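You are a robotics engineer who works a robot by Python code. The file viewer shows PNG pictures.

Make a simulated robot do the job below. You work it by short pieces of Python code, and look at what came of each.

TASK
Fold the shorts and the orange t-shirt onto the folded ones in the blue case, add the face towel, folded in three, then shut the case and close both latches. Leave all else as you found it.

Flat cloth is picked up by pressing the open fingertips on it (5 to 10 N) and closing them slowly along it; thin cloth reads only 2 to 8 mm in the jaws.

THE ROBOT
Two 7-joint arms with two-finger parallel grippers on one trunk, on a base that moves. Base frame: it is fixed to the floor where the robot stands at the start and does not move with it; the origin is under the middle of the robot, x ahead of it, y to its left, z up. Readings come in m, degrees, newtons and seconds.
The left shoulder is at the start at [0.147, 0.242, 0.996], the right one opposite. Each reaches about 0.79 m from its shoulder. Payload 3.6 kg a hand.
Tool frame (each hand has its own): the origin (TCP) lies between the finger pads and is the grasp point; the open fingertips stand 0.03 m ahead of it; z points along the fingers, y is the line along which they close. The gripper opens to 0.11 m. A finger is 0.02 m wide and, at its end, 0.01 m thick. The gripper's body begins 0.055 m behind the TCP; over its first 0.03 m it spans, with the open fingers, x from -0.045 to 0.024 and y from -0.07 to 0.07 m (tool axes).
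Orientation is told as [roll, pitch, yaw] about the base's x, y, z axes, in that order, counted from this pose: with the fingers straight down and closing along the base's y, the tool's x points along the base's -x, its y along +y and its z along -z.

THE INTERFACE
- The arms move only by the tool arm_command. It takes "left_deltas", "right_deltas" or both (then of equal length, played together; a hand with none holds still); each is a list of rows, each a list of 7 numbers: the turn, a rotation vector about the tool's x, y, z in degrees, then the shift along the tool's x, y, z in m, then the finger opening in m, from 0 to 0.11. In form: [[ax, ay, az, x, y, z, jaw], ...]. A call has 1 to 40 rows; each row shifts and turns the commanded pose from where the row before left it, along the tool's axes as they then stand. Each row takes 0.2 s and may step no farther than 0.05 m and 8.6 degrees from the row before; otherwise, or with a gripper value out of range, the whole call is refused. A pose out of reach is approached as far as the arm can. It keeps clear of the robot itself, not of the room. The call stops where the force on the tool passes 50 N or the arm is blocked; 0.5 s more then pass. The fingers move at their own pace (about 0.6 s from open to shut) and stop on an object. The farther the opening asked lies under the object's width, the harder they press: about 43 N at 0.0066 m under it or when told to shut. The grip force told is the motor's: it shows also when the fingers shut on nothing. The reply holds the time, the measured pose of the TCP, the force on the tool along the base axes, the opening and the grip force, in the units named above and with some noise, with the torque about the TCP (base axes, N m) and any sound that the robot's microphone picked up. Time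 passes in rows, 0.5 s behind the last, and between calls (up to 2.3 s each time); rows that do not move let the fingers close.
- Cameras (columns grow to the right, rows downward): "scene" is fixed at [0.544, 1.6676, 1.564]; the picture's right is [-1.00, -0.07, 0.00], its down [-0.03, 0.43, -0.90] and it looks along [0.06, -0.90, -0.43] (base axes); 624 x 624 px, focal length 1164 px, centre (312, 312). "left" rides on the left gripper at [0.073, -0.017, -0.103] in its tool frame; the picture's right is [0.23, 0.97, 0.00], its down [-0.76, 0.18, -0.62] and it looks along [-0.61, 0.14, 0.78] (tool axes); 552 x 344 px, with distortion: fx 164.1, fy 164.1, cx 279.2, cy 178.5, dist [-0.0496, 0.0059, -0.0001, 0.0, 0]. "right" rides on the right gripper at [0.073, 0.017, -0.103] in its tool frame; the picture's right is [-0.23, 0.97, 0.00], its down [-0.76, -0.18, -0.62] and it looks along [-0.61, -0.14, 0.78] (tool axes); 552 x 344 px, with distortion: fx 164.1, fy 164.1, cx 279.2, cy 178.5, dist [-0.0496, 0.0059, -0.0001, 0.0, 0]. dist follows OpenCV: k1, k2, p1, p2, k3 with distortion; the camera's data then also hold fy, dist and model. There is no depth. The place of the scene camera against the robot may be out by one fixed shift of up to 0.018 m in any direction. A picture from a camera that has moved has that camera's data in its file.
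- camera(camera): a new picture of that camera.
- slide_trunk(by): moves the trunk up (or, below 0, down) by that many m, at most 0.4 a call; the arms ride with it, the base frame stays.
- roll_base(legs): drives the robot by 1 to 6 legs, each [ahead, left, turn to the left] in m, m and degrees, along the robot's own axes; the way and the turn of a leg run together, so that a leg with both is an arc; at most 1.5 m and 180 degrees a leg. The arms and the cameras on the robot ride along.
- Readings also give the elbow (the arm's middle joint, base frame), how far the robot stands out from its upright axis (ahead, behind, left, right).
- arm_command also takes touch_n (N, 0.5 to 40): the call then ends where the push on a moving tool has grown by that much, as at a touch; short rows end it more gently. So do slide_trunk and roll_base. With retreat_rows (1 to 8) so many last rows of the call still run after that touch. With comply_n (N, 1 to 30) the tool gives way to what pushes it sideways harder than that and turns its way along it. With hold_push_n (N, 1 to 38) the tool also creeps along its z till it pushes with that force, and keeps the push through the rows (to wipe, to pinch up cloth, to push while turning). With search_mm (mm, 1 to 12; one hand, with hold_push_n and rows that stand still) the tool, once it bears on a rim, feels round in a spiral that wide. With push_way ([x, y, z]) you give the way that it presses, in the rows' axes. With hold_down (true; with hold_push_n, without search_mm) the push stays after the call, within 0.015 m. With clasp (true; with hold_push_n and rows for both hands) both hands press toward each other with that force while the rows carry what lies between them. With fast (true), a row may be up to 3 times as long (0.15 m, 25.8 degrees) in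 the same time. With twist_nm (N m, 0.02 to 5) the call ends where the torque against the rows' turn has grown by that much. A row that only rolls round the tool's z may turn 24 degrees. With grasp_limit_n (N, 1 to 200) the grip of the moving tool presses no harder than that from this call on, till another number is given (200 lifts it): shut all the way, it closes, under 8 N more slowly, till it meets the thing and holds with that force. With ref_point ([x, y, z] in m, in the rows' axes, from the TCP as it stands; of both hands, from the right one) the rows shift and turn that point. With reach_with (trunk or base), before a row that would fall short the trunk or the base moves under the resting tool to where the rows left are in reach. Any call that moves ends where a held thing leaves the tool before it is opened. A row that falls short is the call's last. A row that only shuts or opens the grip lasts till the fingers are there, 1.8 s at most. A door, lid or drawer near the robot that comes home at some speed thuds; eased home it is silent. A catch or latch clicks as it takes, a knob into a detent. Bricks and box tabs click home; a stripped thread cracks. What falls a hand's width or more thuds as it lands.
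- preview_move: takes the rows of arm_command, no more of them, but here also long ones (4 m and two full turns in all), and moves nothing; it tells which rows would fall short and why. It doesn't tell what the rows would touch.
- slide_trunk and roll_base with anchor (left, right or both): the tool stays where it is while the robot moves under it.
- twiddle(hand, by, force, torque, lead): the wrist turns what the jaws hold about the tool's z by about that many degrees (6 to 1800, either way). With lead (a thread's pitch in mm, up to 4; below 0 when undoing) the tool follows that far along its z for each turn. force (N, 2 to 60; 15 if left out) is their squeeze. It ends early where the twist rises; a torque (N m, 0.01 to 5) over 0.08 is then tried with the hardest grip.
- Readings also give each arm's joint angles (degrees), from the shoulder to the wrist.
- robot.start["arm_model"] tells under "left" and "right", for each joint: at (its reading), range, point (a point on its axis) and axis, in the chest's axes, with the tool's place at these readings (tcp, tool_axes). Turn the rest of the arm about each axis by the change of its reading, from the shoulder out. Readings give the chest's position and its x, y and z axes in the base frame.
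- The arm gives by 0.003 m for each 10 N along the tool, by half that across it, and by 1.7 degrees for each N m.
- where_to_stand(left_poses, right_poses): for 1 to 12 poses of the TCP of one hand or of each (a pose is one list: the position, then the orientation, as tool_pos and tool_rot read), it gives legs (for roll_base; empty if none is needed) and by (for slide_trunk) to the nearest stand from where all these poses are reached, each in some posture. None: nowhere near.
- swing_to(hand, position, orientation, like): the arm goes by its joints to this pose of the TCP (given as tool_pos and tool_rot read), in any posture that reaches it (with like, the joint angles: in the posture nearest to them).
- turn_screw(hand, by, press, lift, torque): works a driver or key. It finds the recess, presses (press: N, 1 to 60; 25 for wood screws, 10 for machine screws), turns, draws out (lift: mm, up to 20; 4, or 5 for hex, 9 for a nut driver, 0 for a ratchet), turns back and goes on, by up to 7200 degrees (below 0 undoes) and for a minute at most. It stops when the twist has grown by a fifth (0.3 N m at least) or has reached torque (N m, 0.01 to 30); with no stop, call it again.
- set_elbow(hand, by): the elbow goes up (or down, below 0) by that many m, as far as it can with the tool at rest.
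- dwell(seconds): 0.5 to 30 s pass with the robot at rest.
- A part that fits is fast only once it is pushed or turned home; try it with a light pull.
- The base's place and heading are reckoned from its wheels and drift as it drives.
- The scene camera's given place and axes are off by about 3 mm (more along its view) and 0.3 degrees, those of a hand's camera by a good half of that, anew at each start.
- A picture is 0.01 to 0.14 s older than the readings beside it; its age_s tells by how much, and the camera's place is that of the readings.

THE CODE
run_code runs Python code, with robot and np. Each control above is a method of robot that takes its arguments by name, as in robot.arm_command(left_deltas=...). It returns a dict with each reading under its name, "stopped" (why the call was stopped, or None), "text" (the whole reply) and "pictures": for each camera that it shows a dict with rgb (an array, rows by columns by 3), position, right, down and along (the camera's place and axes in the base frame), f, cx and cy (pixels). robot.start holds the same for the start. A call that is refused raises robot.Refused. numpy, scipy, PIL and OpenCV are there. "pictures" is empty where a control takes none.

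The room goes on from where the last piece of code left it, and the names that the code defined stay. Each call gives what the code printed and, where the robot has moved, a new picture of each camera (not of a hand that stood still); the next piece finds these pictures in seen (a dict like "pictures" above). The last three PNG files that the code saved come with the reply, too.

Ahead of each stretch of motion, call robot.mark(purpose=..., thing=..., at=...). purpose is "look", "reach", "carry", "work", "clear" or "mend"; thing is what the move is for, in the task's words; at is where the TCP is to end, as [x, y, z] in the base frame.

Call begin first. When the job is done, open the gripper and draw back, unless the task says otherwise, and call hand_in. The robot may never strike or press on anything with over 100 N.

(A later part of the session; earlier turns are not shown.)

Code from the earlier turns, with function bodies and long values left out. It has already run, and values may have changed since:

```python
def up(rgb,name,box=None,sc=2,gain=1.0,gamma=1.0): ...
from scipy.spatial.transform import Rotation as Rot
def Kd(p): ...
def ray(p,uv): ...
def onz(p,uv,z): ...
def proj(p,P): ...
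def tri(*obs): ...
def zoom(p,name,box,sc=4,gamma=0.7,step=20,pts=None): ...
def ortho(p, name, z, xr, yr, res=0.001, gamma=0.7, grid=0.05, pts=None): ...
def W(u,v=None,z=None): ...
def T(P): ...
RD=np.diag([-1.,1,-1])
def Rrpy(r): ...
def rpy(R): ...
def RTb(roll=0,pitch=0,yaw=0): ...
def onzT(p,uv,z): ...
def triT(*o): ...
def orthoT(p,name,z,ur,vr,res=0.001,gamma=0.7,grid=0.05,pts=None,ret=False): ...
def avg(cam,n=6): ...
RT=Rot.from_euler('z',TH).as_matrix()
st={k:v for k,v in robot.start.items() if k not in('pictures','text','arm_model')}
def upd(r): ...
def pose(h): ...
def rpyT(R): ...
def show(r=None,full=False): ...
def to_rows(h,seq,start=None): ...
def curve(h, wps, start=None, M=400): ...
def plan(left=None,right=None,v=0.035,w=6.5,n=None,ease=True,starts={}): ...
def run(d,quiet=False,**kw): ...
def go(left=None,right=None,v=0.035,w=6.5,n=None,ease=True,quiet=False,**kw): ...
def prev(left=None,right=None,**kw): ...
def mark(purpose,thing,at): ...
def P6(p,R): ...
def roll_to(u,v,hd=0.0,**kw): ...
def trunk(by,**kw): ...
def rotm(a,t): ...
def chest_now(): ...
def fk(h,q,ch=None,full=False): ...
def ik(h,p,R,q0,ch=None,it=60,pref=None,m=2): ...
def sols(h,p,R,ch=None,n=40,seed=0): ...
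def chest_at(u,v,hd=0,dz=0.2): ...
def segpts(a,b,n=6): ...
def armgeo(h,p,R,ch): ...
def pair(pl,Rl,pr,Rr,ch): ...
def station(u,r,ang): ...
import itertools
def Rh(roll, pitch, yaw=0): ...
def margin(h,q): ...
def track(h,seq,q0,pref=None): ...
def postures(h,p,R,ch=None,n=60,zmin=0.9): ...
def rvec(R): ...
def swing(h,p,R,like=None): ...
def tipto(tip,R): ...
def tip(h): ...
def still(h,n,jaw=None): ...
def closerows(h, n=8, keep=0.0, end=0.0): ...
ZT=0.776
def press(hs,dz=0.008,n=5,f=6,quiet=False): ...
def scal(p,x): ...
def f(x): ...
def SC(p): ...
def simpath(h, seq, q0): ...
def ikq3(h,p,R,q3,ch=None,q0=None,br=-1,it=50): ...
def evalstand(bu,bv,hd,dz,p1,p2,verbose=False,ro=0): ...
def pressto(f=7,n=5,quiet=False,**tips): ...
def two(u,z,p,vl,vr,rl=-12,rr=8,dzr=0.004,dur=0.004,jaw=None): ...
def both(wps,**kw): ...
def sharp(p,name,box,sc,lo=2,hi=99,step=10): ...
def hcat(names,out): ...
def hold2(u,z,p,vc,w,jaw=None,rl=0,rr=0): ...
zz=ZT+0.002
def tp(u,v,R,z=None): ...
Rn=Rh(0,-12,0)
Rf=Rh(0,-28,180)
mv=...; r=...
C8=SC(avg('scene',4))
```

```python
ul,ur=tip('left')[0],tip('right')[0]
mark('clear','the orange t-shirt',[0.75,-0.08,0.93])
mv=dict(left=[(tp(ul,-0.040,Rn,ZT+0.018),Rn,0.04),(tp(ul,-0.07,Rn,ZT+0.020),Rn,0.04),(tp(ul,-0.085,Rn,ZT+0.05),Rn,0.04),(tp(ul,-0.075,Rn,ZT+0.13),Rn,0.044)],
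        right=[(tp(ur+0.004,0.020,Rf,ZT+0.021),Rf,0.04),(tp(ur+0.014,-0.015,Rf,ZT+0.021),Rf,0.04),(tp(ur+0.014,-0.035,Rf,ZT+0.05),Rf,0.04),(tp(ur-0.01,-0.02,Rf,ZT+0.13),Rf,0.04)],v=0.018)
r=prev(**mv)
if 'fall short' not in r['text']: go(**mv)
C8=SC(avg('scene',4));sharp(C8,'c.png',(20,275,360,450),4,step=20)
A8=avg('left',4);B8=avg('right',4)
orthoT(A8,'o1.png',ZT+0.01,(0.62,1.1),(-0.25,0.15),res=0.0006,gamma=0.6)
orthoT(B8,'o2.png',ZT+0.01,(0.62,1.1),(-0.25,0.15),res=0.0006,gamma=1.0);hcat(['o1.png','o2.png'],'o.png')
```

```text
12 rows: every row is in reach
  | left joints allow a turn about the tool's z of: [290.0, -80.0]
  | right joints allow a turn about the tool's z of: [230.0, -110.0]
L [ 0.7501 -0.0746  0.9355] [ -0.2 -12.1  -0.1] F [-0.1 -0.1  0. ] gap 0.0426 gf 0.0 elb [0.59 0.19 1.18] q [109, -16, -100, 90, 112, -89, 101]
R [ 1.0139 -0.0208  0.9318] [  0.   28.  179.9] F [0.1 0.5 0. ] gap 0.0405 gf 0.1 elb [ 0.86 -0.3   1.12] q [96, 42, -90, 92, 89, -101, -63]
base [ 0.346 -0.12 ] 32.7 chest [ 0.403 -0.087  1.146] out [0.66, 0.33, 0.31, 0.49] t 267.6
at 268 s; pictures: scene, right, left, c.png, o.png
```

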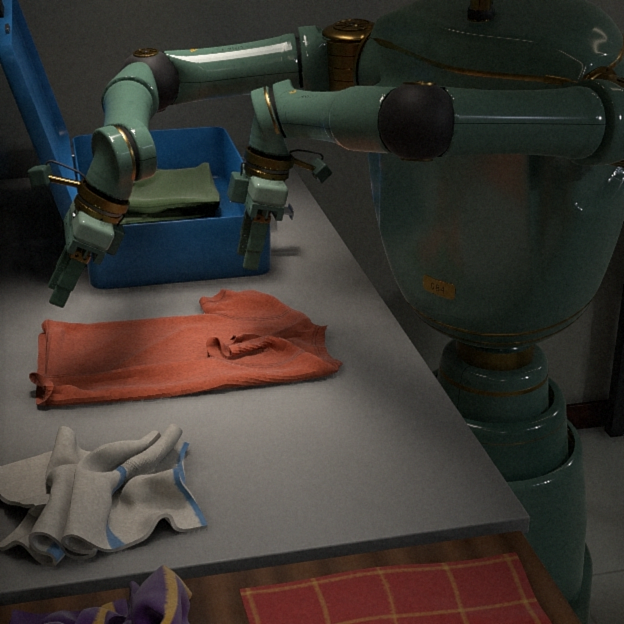

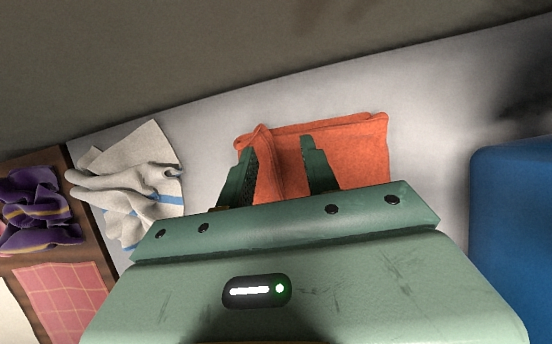

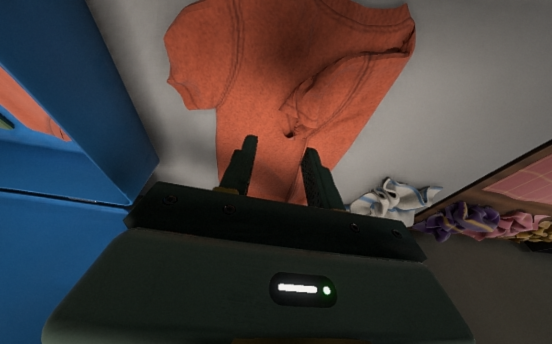

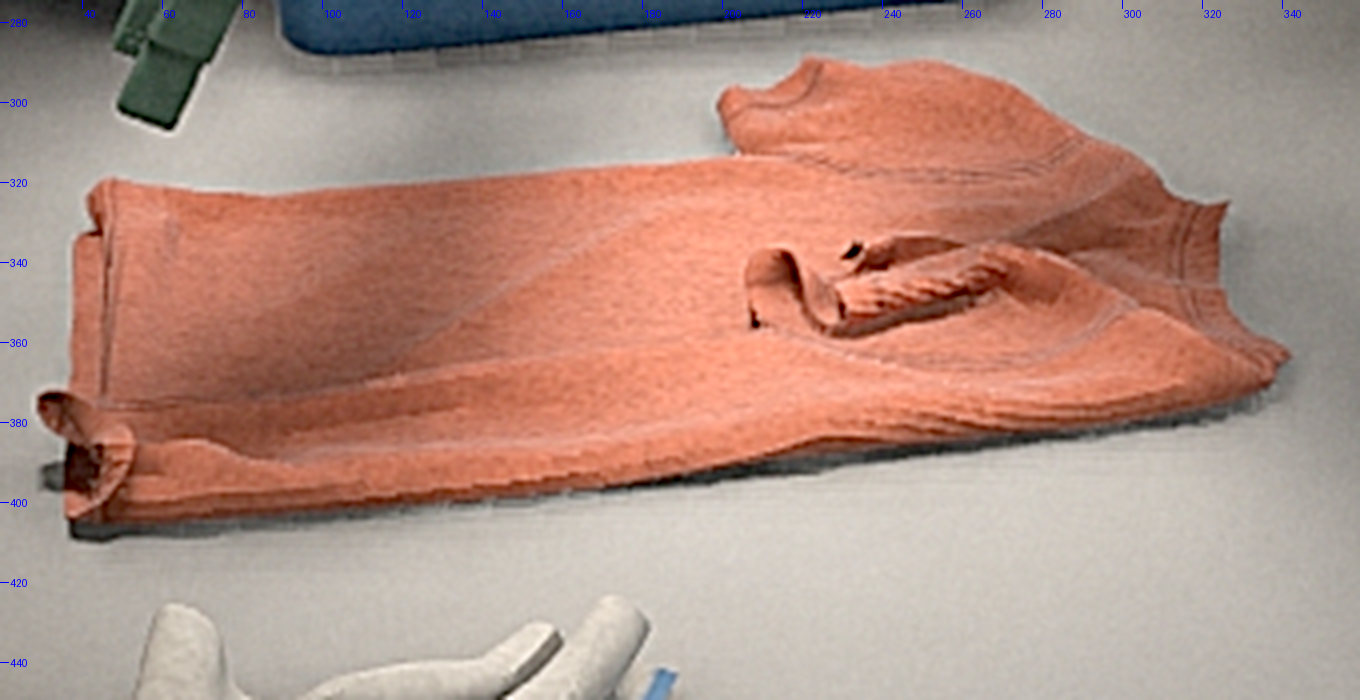

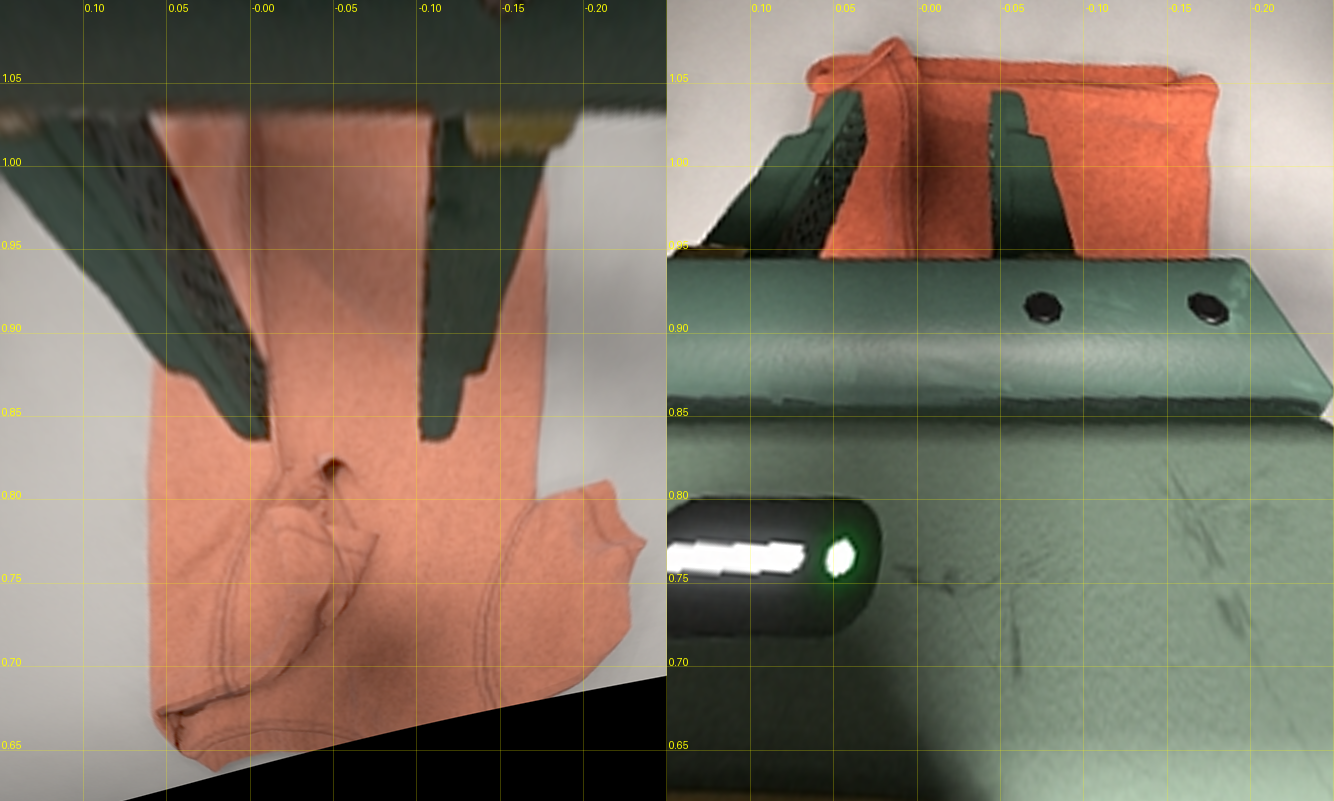

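```python
mark('reach','the orange t-shirt',[1.01,-0.17,0.83])
roll_to(0.346,-0.295,33)
mv=dict(left=[(tp(0.755,-0.222,Rn,0.84),Rn,0.044)],right=[(tp(1.025,-0.172,Rf,0.84),Rf,0.04)],v=0.03)
r=prev(**mv)
if 'fall short' not in r['text']:
    go(**mv)
    A8=avg('left',4);B8=avg('right',4)
    orthoT(A8,'o1.png',ZT+0.008,(0.66,0.86),(-0.28,-0.08),res=0.0003,gamma=0.6,grid=0.02)
    orthoT(B8,'o2.png',ZT+0.006,(0.88,1.08),(-0.26,-0.06),res=0.0003,gamma=1.0,grid=0.02);hcat(['o1.png','o2.png'],'o.png')
```

```text
L [ 0.7496 -0.2489  0.9353] [ -0.1 -12.1   0.3] F [ 0.1 -0.   0.2] gap 0.0426 gf 0.0 elb [0.59 0.01 1.18] q [109, -16, -100, 90, 112, -89, 101]
R [ 1.0134 -0.1932  0.9315] [   0.    28.  -179.7] F [0.4 0.2 0. ] gap 0.0405 gf 0.0 elb [ 0.86 -0.48  1.12] q [96, 42, -90, 92, 89, -101, -63]
base [ 0.346 -0.298] 33.1 chest [ 0.403 -0.263  1.146] out [0.66, 0.32, 0.31, 0.49] t 269.7
5 rows: every row is in reach
  | left joints allow a turn about the tool's z of: [270.0, -80.0]
  | right joints allow a turn about the tool's z of: [240.0, -110.0]
L [ 0.7487 -0.2214  0.8692] [ -0.1 -12.1   0.3] F [-0.1 -0.1  0.3] gap 0.0426 gf 0.1 elb [0.59 0.03 1.14] q [101, -13, -106, 91, 102, -83, 99]
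R [ 1.0107 -0.1718  0.8663] [   0.    28.  -179.7] F [0.2 0.6 0.1] gap 0.0405 gf 0.0 elb [ 0.86 -0.45  1.09] q [89, 37, -91, 86, 81, -94, -64]
base [ 0.346 -0.298] 33.1 chest [ 0.403 -0.263  1.146] out [0.66, 0.32, 0.31, 0.47] t 271.1
at 271 s; pictures: scene, right, left, o.png
```

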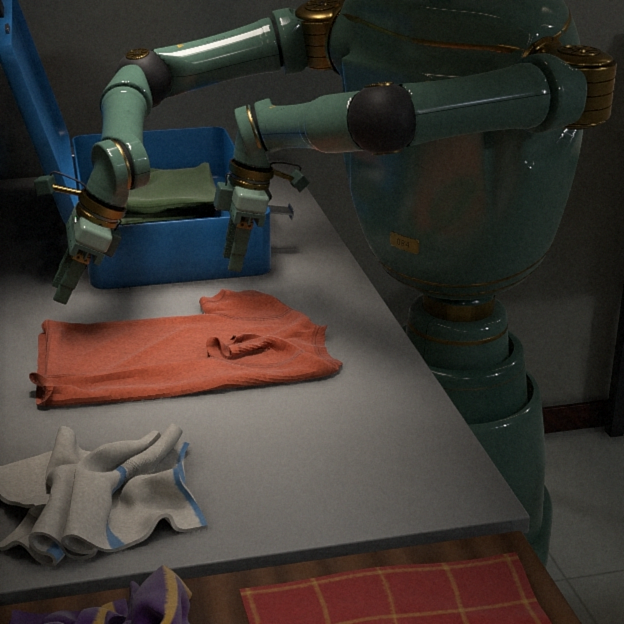

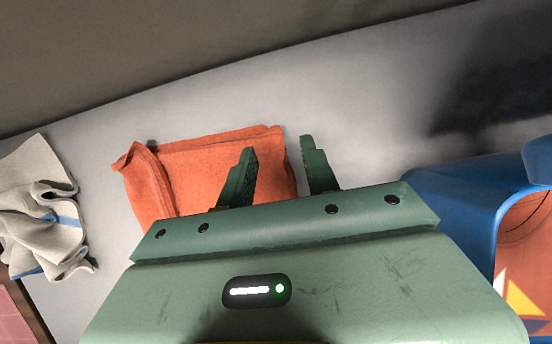

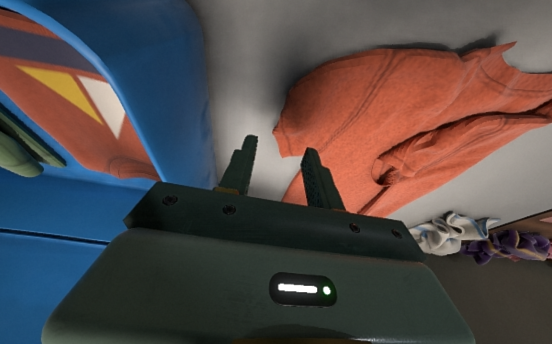

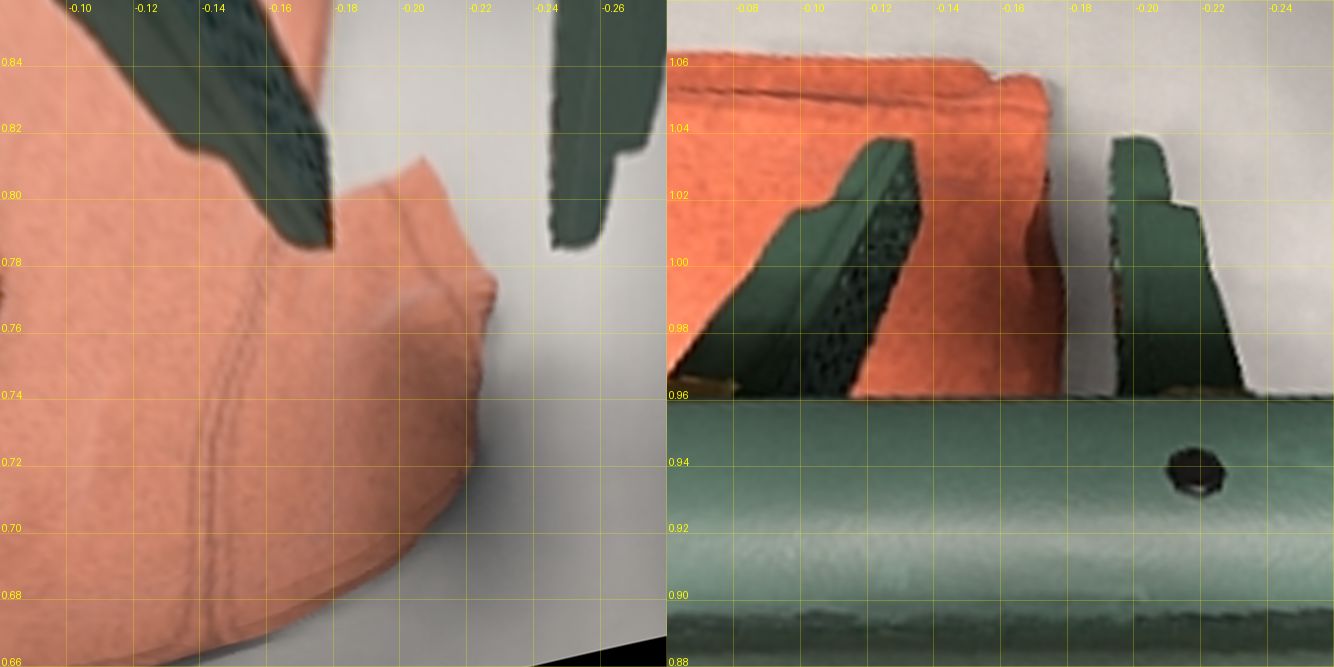

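```python
go(left=[(tp(0.738,-0.217,Rn,ZT+0.016),Rn,0.042)],right=[(tp(1.036,-0.168,Rf,ZT+0.020),Rf,0.04)],v=0.02,quiet=True)
press(['left','right'],0.008,4,6,quiet=True)
mark('work','the orange t-shirt',[0.735,-0.04,0.82])
r=run({'left_deltas':closerows('left',8,0.85)+still('left',1,0.0),'right_deltas':closerows('right',8,-0.85)+still('right',1,0.0)},hold_push_n=6)
print(tip('left'),tip('right'))
if st['left_finger_gap']>0.001 and st['right_finger_gap']>0.001:
    ul,ur=tip('left')[0],tip('right')[0]
    mv=dict(left=[(tp(ul,-0.185,Rn,ZT+0.045),Rn),(tp(ul,-0.118,Rn,ZT+0.08),Rn),(tp(ul,-0.06,Rn,ZT+0.056),Rn),(tp(ul,-0.042,Rn,ZT+0.024),Rn)],
            right=[(tp(ur,-0.148,Rf,ZT+0.03),Rf),(tp(ur,-0.118,Rf,ZT+0.043),Rf),(tp(ur,-0.095,Rf,ZT+0.036),Rf),(tp(ur,-0.087,Rf,ZT+0.022),Rf)],v=0.02)
    r=prev(**mv)
    if 'fall short' not in r['text']: go(**mv)
C8=SC(avg('scene',4));sharp(C8,'c.png',(20,275,360,450),4,step=20)
A8=avg('left',4);B8=avg('right',4)
orthoT(A8,'o1.png',ZT+0.01,(0.62,1.1),(-0.25,0.15),res=0.0006,gamma=0.6)
orthoT(B8,'o2.png',ZT+0.01,(0.62,1.1),(-0.25,0.15),res=0.0006,gamma=1.0);hcat(['o1.png','o2.png'],'o.png')
```

```text
tips [array([ 0.7405, -0.2172,  0.7801]), array([ 1.0427, -0.1671,  0.7857])]
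  | left joints allow a turn about the tool's z of: [270.0, -70.0]
  | right joints allow a turn about the tool's z of: [250.0, -100.0]
L [ 0.7345 -0.2007  0.8096] [  0.1 -12.1  -0.4] F [-1.  -1.2  6.5] gap 0.0046 gf 8.9 elb [0.58 0.05 1.1 ] q [94, -10, -112, 92, 92, -78, 98]
R [ 1.0288 -0.1511  0.8123] [ -0.2  28.5 179.8] F [ 0.7 -0.3  5.2] gap 0.0025 gf 42.9 elb [ 0.85 -0.42  1.06] q [83, 30, -91, 72, 74, -85, -70]
base [ 0.346 -0.298] 33.1 chest [ 0.402 -0.264  1.146] out [0.68, 0.32, 0.3, 0.43] t 276.7
[ 0.74079314 -0.20074025  0.78026655] [ 1.0431053  -0.15106383  0.78593565]
13 rows: every row is in reach
  | left joints allow a turn about the tool's z of: [250.0, -90.0]
  | right joints allow a turn about the tool's z of: [250.0, -90.0]
L [ 0.7347 -0.0404  0.8264] [  0.1 -11.8   0.1] F [ 0.  -0.2  0.4] gap 0.0046 gf 9.6 elb [0.52 0.16 1.11] q [97, 15, -109, 101, 93, -76, 80]
R [ 1.0297 -0.0869  0.8217] [1.000e-01 2.740e+01 1.799e+02] F [-0.1  0.3  0.4] gap 0.0025 gf 43.3 elb [ 0.83 -0.35  1.06] q [84, 16, -89, 55, 76, -85, -75]
base [ 0.346 -0.298] 33.1 chest [ 0.403 -0.263  1.146] out [0.72, 0.32, 0.36, 0.36] t 279.7
at 280 s; pictures: scene, right, left, c.png, o.png
```

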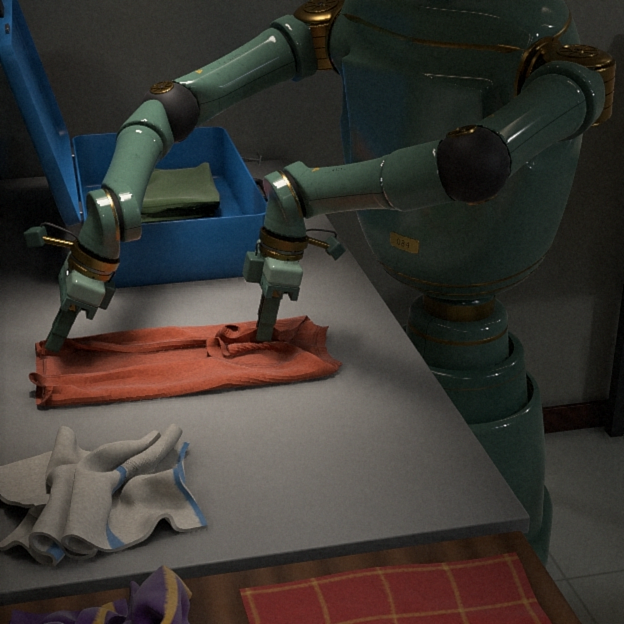

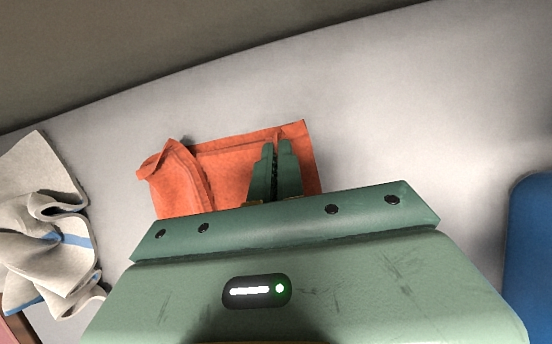

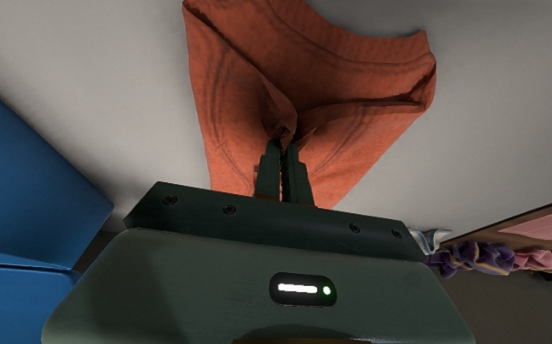

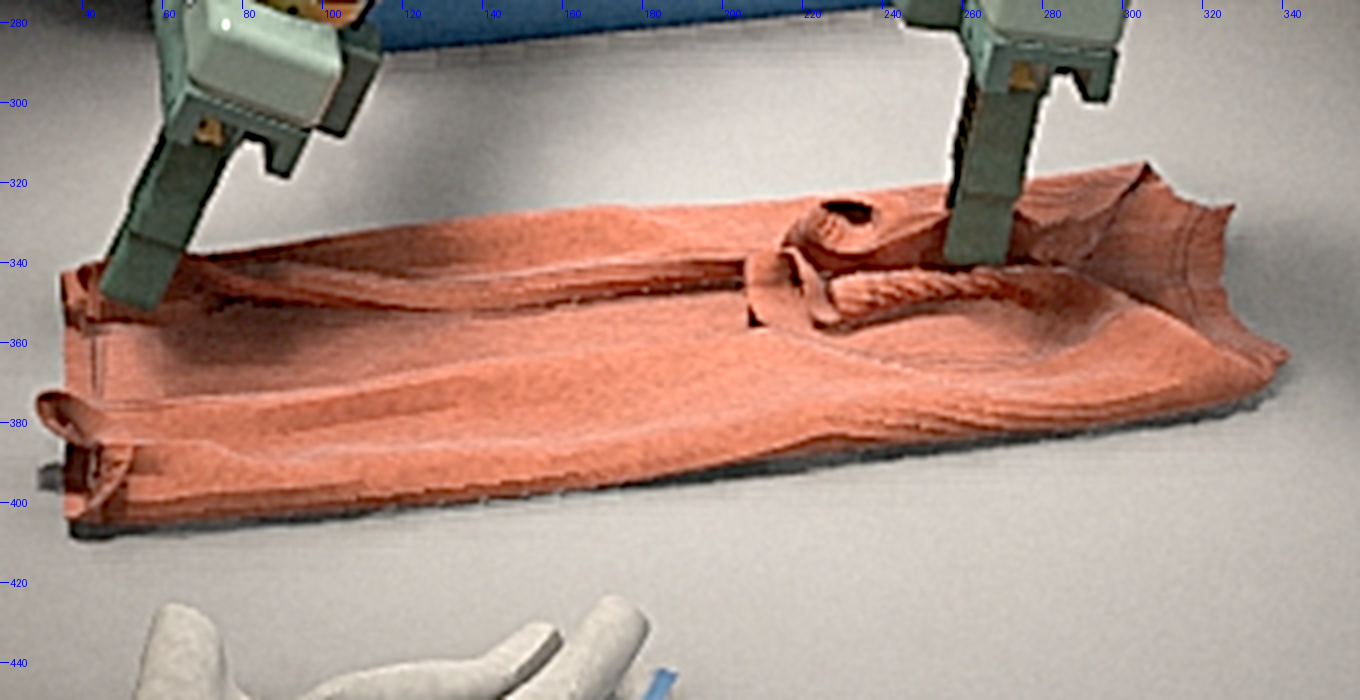

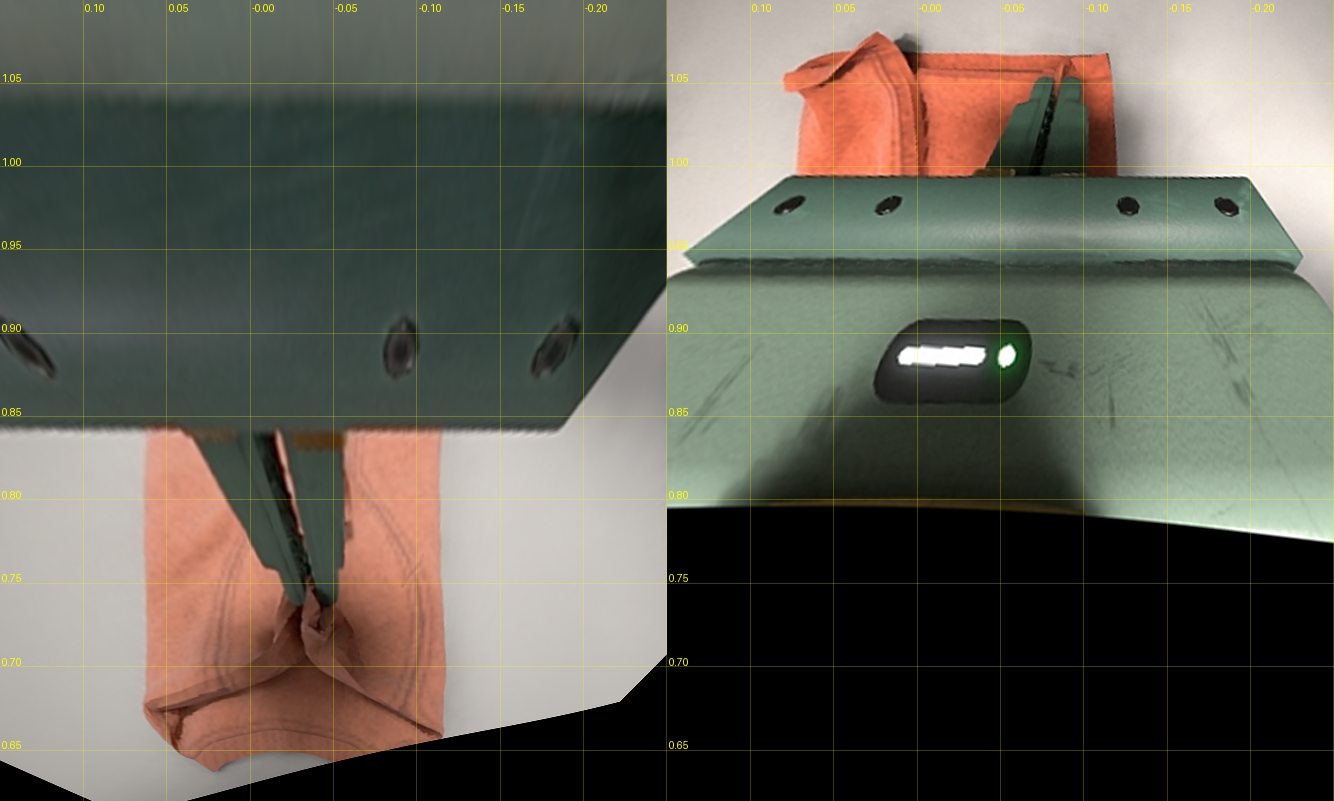

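```python
ul,ur=tip('left')[0],tip('right')[0]
mark('clear','the orange t-shirt',[0.74,0.02,0.95])
mv=dict(left=[(tp(ul,-0.024,Rn,ZT+0.025),Rn,0.04),(tp(ul,0.0,Rn,ZT+0.028),Rn,0.04),(tp(ul,0.015,Rn,ZT+0.06),Rn,0.04),(tp(ul,0.03,Rn,ZT+0.16),Rn,0.044)],
        right=[(tp(ur,-0.071,Rf,ZT+0.021),Rf,0.036),(tp(ur,-0.046,Rf,ZT+0.021),Rf,0.036),(tp(ur-0.005,-0.035,Rf,ZT+0.05),Rf,0.04),(tp(0.96,-0.03,Rf,ZT+0.18),Rf,0.044)],v=0.02)
r=prev(**mv)
if 'fall short' not in r['text']: go(**mv)
C8=SC(avg('scene',4));sharp(C8,'c.png',(20,275,360,450),4,step=20)
def Rd(az,tilt,yaw=0): return RT@Rot.from_euler('z',az,degrees=True).as_matrix()@Rot.from_euler('y',-tilt,degrees=True).as_matrix()@Rot.from_euler('z',yaw,degrees=True).as_matrix()@RD
for bu in(0.35,0.36):
    ch=chest_at(bu,-0.025,0,0.143)
    for tilt in(30,35):
        print(bu,tilt,pair(tp(1.05,0.05,Rd(-38,tilt)),Rd(-38,tilt),tp(1.05,-0.10,Rd(38,tilt)),Rd(38,tilt),ch),pair(tp(0.70,0.05,Rd(-38,15)),Rd(-38,15),tp(0.70,-0.10,Rd(38,15)),Rd(38,15),ch)[0])
```

```text
14 rows: every row is in reach
  | left joints allow a turn about the tool's z of: [270.0, -130.0]
  | right joints allow a turn about the tool's z of: [230.0, -120.0]
L [0.7349 0.0302 0.9655] [ -0.2 -11.8   0.1] F [ 0.  -0.3  0. ] gap 0.0435 gf 0.0 elb [0.47 0.2  1.2 ] q [112, 27, -103, 104, 115, -85, 69]
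R [ 0.9457 -0.0296  0.9815] [-1.000e-01  2.820e+01  1.799e+02] F [ 0.1  0.6 -0.3] gap 0.0426 gf 0.2 elb [ 0.83 -0.32  1.14] q [99, 12, -86, 70, 96, -114, -53]
base [ 0.346 -0.298] 33.1 chest [ 0.402 -0.263  1.146] out [0.69, 0.32, 0.42, 0.34] t 283.0
0.35 30 (np.float64(0.06478068134440262), (array([0.75, 0.16, 1.16]), array([ 0.75, -0.21,  1.16]), np.float64(0.083), np.float64(0.043), np.float64(0.043))) 0.04989512858057258
0.35 35 (np.float64(0.08014439214201635), (array([0.75, 0.16, 1.16]), array([ 0.75, -0.21,  1.16]), np.float64(0.093), np.float64(0.053), np.float64(0.053))) 0.04989512858057258
0.36 30 (np.float64(0.07877279904806728), (array([0.76, 0.16, 1.17]), array([ 0.76, -0.21,  1.17]), np.float64(0.083), np.float64(0.053), np.float64(0.053))) 0.04989512858057258
0.36 35 (np.float64(0.09252760855103154), (array([0.76, 0.16, 1.17]), array([ 0.76, -0.21,  1.17]), np.float64(0.093), np.float64(0.063), np.float64(0.063))) 0.04989512858057258
at 283 s; pictures: scene, right, left, c.png
```

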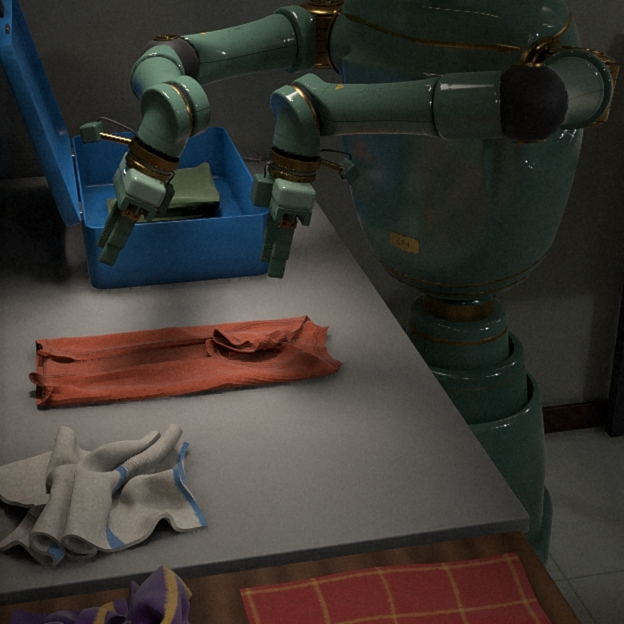

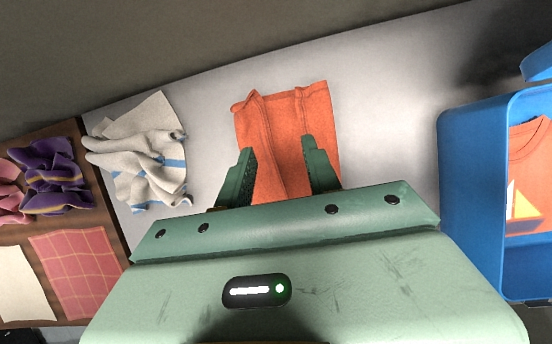

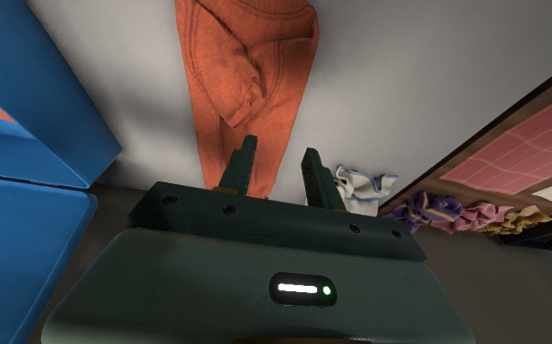

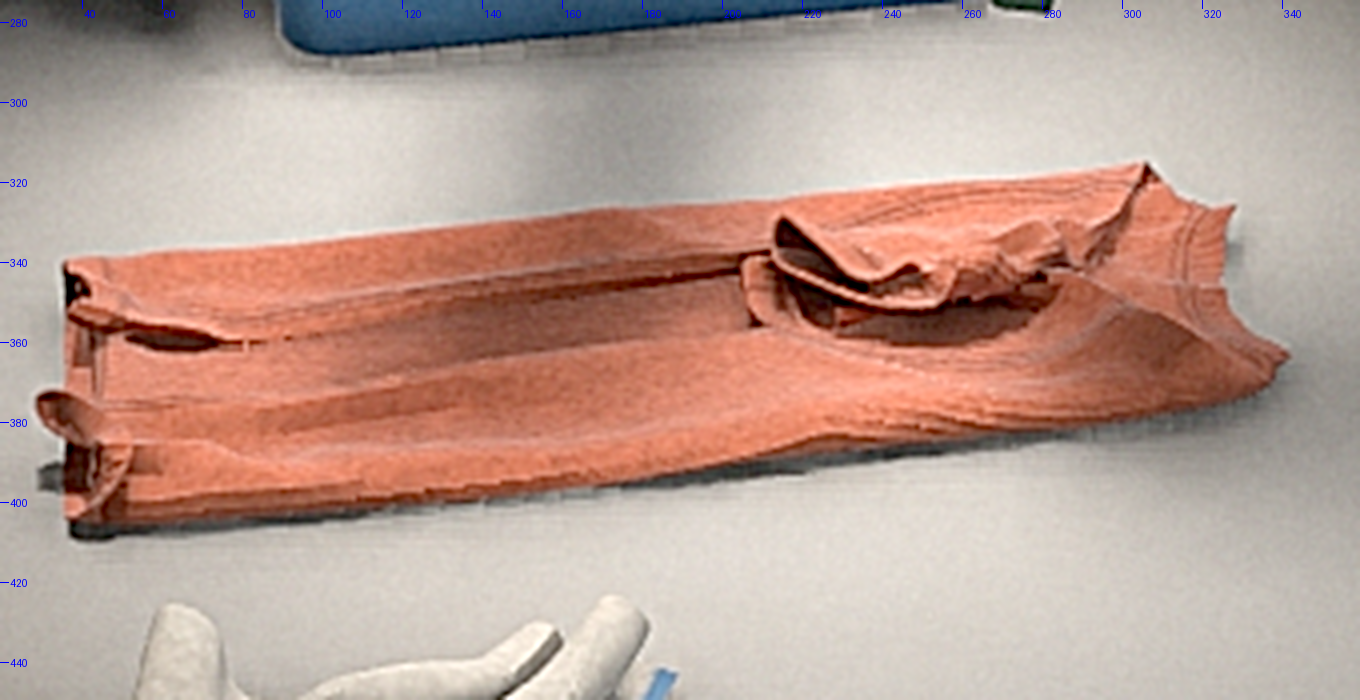

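```python
mark('reach','the orange t-shirt',[1.035,0.06,0.83])
roll_to(0.355,-0.025,0)
Rl=Rd(-38,30,0);Rr=Rd(38,30,0)
mv=dict(left=[(tp(0.96,0.075,Rd(-35,22),0.93),Rd(-35,22),0.05),(tp(1.04,0.058,Rl,0.85),Rl,0.05)],right=[(tp(0.99,-0.14,Rd(5,22,70),0.93),Rd(5,22,70),0.05),(tp(1.04,-0.11,Rr,0.85),Rr,0.05)],v=0.035,w=8)
r=prev(**mv)
if 'fall short' not in r['text']:
    go(**mv)
    A8=avg('left',4);B8=avg('right',4)
    orthoT(A8,'o1.png',ZT+0.008,(0.92,1.12),(-0.06,0.14),res=0.0003,gamma=0.6,grid=0.02)
    orthoT(B8,'o2.png',ZT+0.008,(0.92,1.12),(-0.18,0.02),res=0.0003,gamma=1.0,grid=0.02);hcat(['o1.png','o2.png'],'o.png')
```

```text
L [0.8638 0.0331 0.966 ] [ -0.1 -11.8 -33.1] F [-0.1 -0.1  0.2] gap 0.0435 gf 0.1 elb [0.73 0.32 1.2 ] q [112, 27, -103, 104, 115, -85, 70]
R [ 1.0081 -0.1325  0.9823] [-1.000e-01  2.810e+01  1.467e+02] F [0.3 0.5 0.3] gap 0.0426 gf 0.1 elb [ 0.75 -0.31  1.14] q [99, 12, -86, 70, 96, -114, -53]
base [ 0.357 -0.027] -0.2 chest [ 0.426 -0.031  1.146] out [0.69, 0.32, 0.42, 0.34] t 285.1
17 rows: every row is in reach
  | left joints allow a turn about the tool's z of: [200.0, -170.0]
  | right joints allow a turn about the tool's z of: [140.0, -200.0]
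L [1.0284 0.0674 0.8757] [ -0.  -29.9 -37.8] F [-0.1  0.   0.2] gap 0.0495 gf 0.1 elb [0.74 0.31 1.09] q [91, 24, -93, 70, 94, -60, 28]
R [ 1.0288 -0.1189  0.8759] [  0.1 -29.9  37.9] F [-0.   0.2  1.3] gap 0.0485 gf 0.1 elb [ 0.73 -0.36  1.05] q [81, 21, -75, 69, 86, -72, 27]
base [ 0.357 -0.027] -0.2 chest [ 0.426 -0.03   1.146] out [0.71, 0.32, 0.41, 0.4] t 289.1
at 289 s; pictures: scene, right, left, o.png
```

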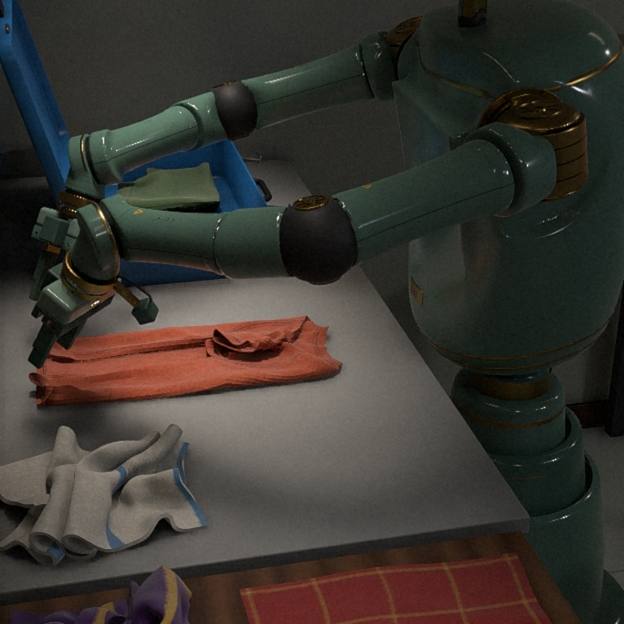

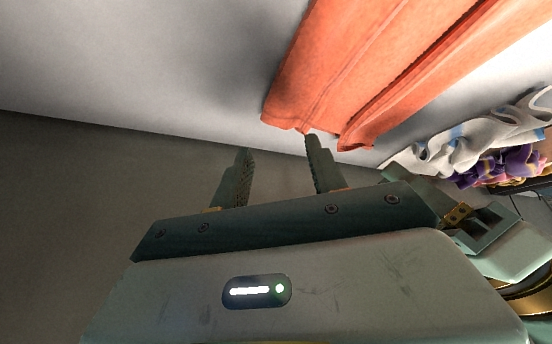

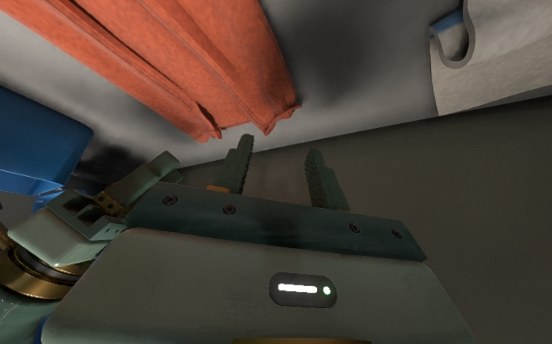

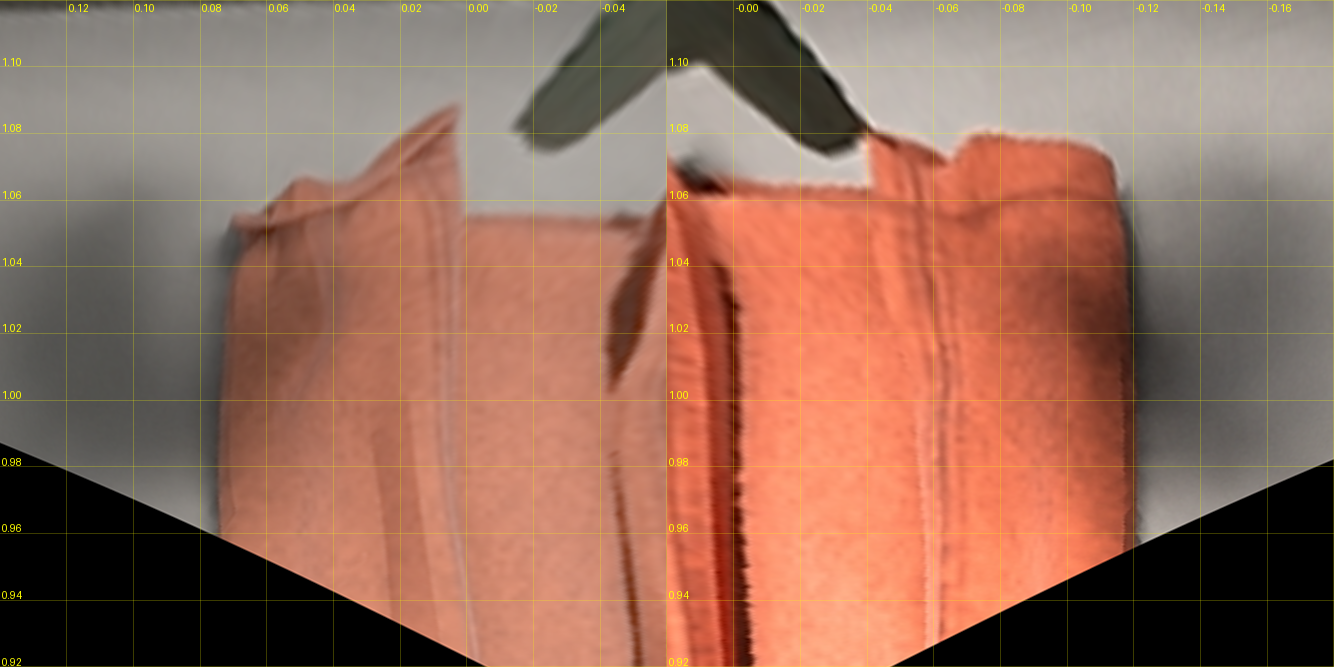

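```python
mv=dict(left=[(tp(1.042,0.053,Rl,ZT+0.020),Rl,0.05)],right=[(tp(1.052,-0.100,Rr,ZT+0.022),Rr,0.05)],v=0.02)
r=prev(**mv); assert 'fall short' not in r['text']
go(**mv,quiet=True)
press(['left','right'],0.008,5,7,quiet=True)
mark('work','the orange t-shirt',[0.70,-0.025,0.83])
r=run({'left_deltas':closerows('left',9,-0.85)+still('left',1,0.0),'right_deltas':closerows('right',9,0.85)+still('right',1,0.0)},hold_push_n=7)
print(tip('left'),tip('right'))
a=avg('left',3);b=avg('right',3)
zoom(a,'a1.png',(200,70,360,200),4,gamma=0.45);zoom(b,'b1.png',(200,70,360,200),4,gamma=0.7);hcat(['a1.png','b1.png'],'a.png')
```

```text
5 rows: every row is in reach
tips [array([1.0485, 0.0471, 0.7823]), array([ 1.0572, -0.0957,  0.7886])]
  | left joints allow a turn about the tool's z of: [190.0, -140.0]
  | right joints allow a turn about the tool's z of: [150.0, -190.0]
L [1.025  0.0386 0.8078] [  0.  -30.6 -38.3] F [-0.1  1.7  7.8] gap 0.0062 gf 14.7 elb [0.74 0.28 1.05] q [84, 18, -95, 62, 88, -51, 25]
R [ 1.033  -0.0878  0.8143] [ -0.3 -30.6  38. ] F [ 1.2 -1.   7.9] gap 0.0048 gf 11.1 elb [ 0.73 -0.32  1.02] q [76, 14, -75, 58, 79, -63, 22]
base [ 0.357 -0.027] -0.2 chest [ 0.424 -0.03   1.147] out [0.7, 0.32, 0.38, 0.36] t 294.9
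[1.03697767 0.02910645 0.78197774] [ 1.0451592  -0.07856273  0.78847809]
at 295 s; pictures: scene, right, left, a.png
```

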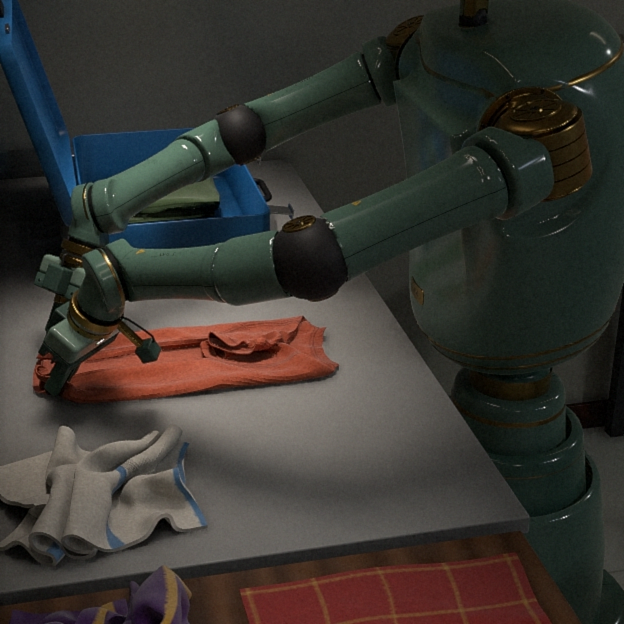

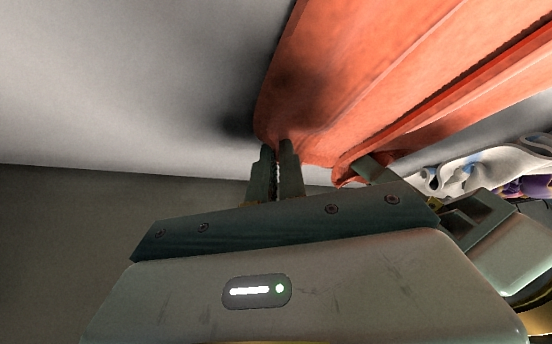

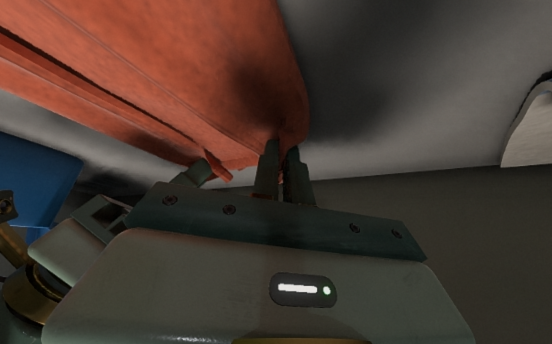

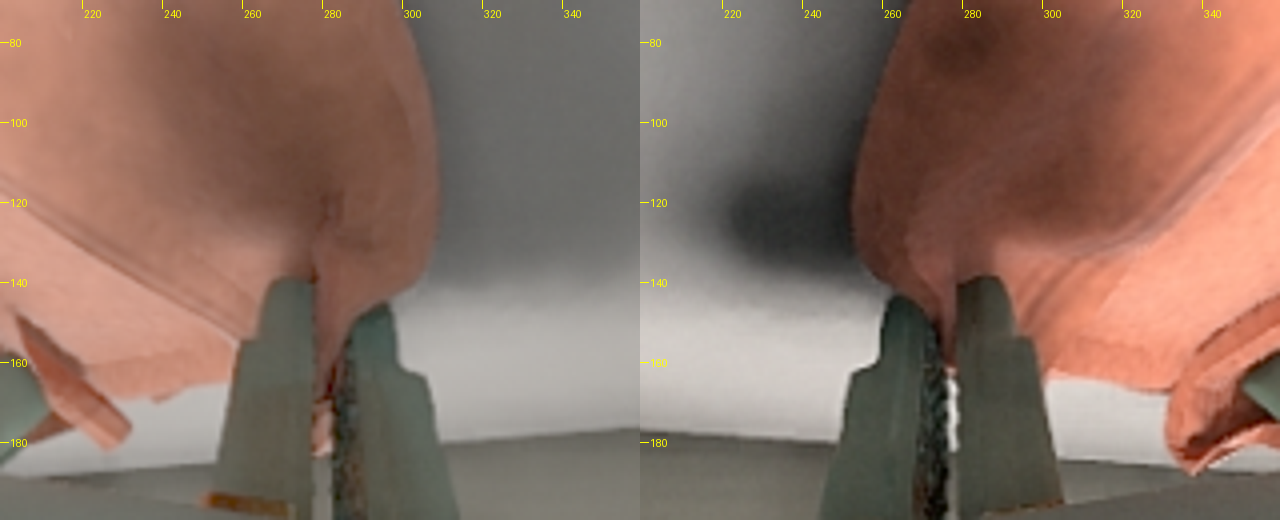

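```python
tl,tr=tip('left'),tip('right')
def pr_(u,z,jaw=None,dv=0.0): return (tp(u-0.004,tl[1]+0.002+dv,Rl,ZT+z),Rl,jaw),(tp(u+0.004,tr[1]-0.002-dv,Rr,ZT+z+0.004),Rr,jaw)
both([pr_(1.01,0.07),pr_(0.93,0.135),pr_(0.85,0.15),pr_(0.765,0.11),pr_(0.712,0.045)],v=0.026)
C8=SC(avg('scene',4));sharp(C8,'c.png',(140,250,380,420),5,step=20)
A8=avg('left',4);B8=avg('right',4)
orthoT(A8,'o1.png',ZT+0.012,(0.6,0.9),(-0.16,0.12),res=0.00045,gamma=0.6,grid=0.02)
orthoT(B8,'o2.png',ZT+0.012,(0.6,0.9),(-0.16,0.12),res=0.00045,gamma=1.0,grid=0.02);hcat(['o1.png','o2.png'],'o.png')
```

```text
19 rows: every row is in reach
  | left joints allow a turn about the tool's z of: [310.0, -130.0]
  | right joints allow a turn about the tool's z of: [130.0, -320.0]
L [0.6965 0.0393 0.8452] [  0.1 -29.3 -38. ] F [0.1 0.2 0.4] gap 0.0062 gf 13.9 elb [0.71 0.37 1.07] q [87, 35, -112, 143, 56, -90, 107]
R [ 0.7048 -0.0907  0.8494] [  0.  -29.5  37.9] F [-0.   0.3  0.8] gap 0.0048 gf 11.0 elb [ 0.67 -0.43  1.  ] q [70, 36, -94, 141, 61, -100, 96]
base [ 0.357 -0.027] -0.2 chest [ 0.426 -0.03   1.146] out [0.42, 0.32, 0.47, 0.46] t 299.9
at 303 s; pictures: scene, right, left, c.png, o.png
```

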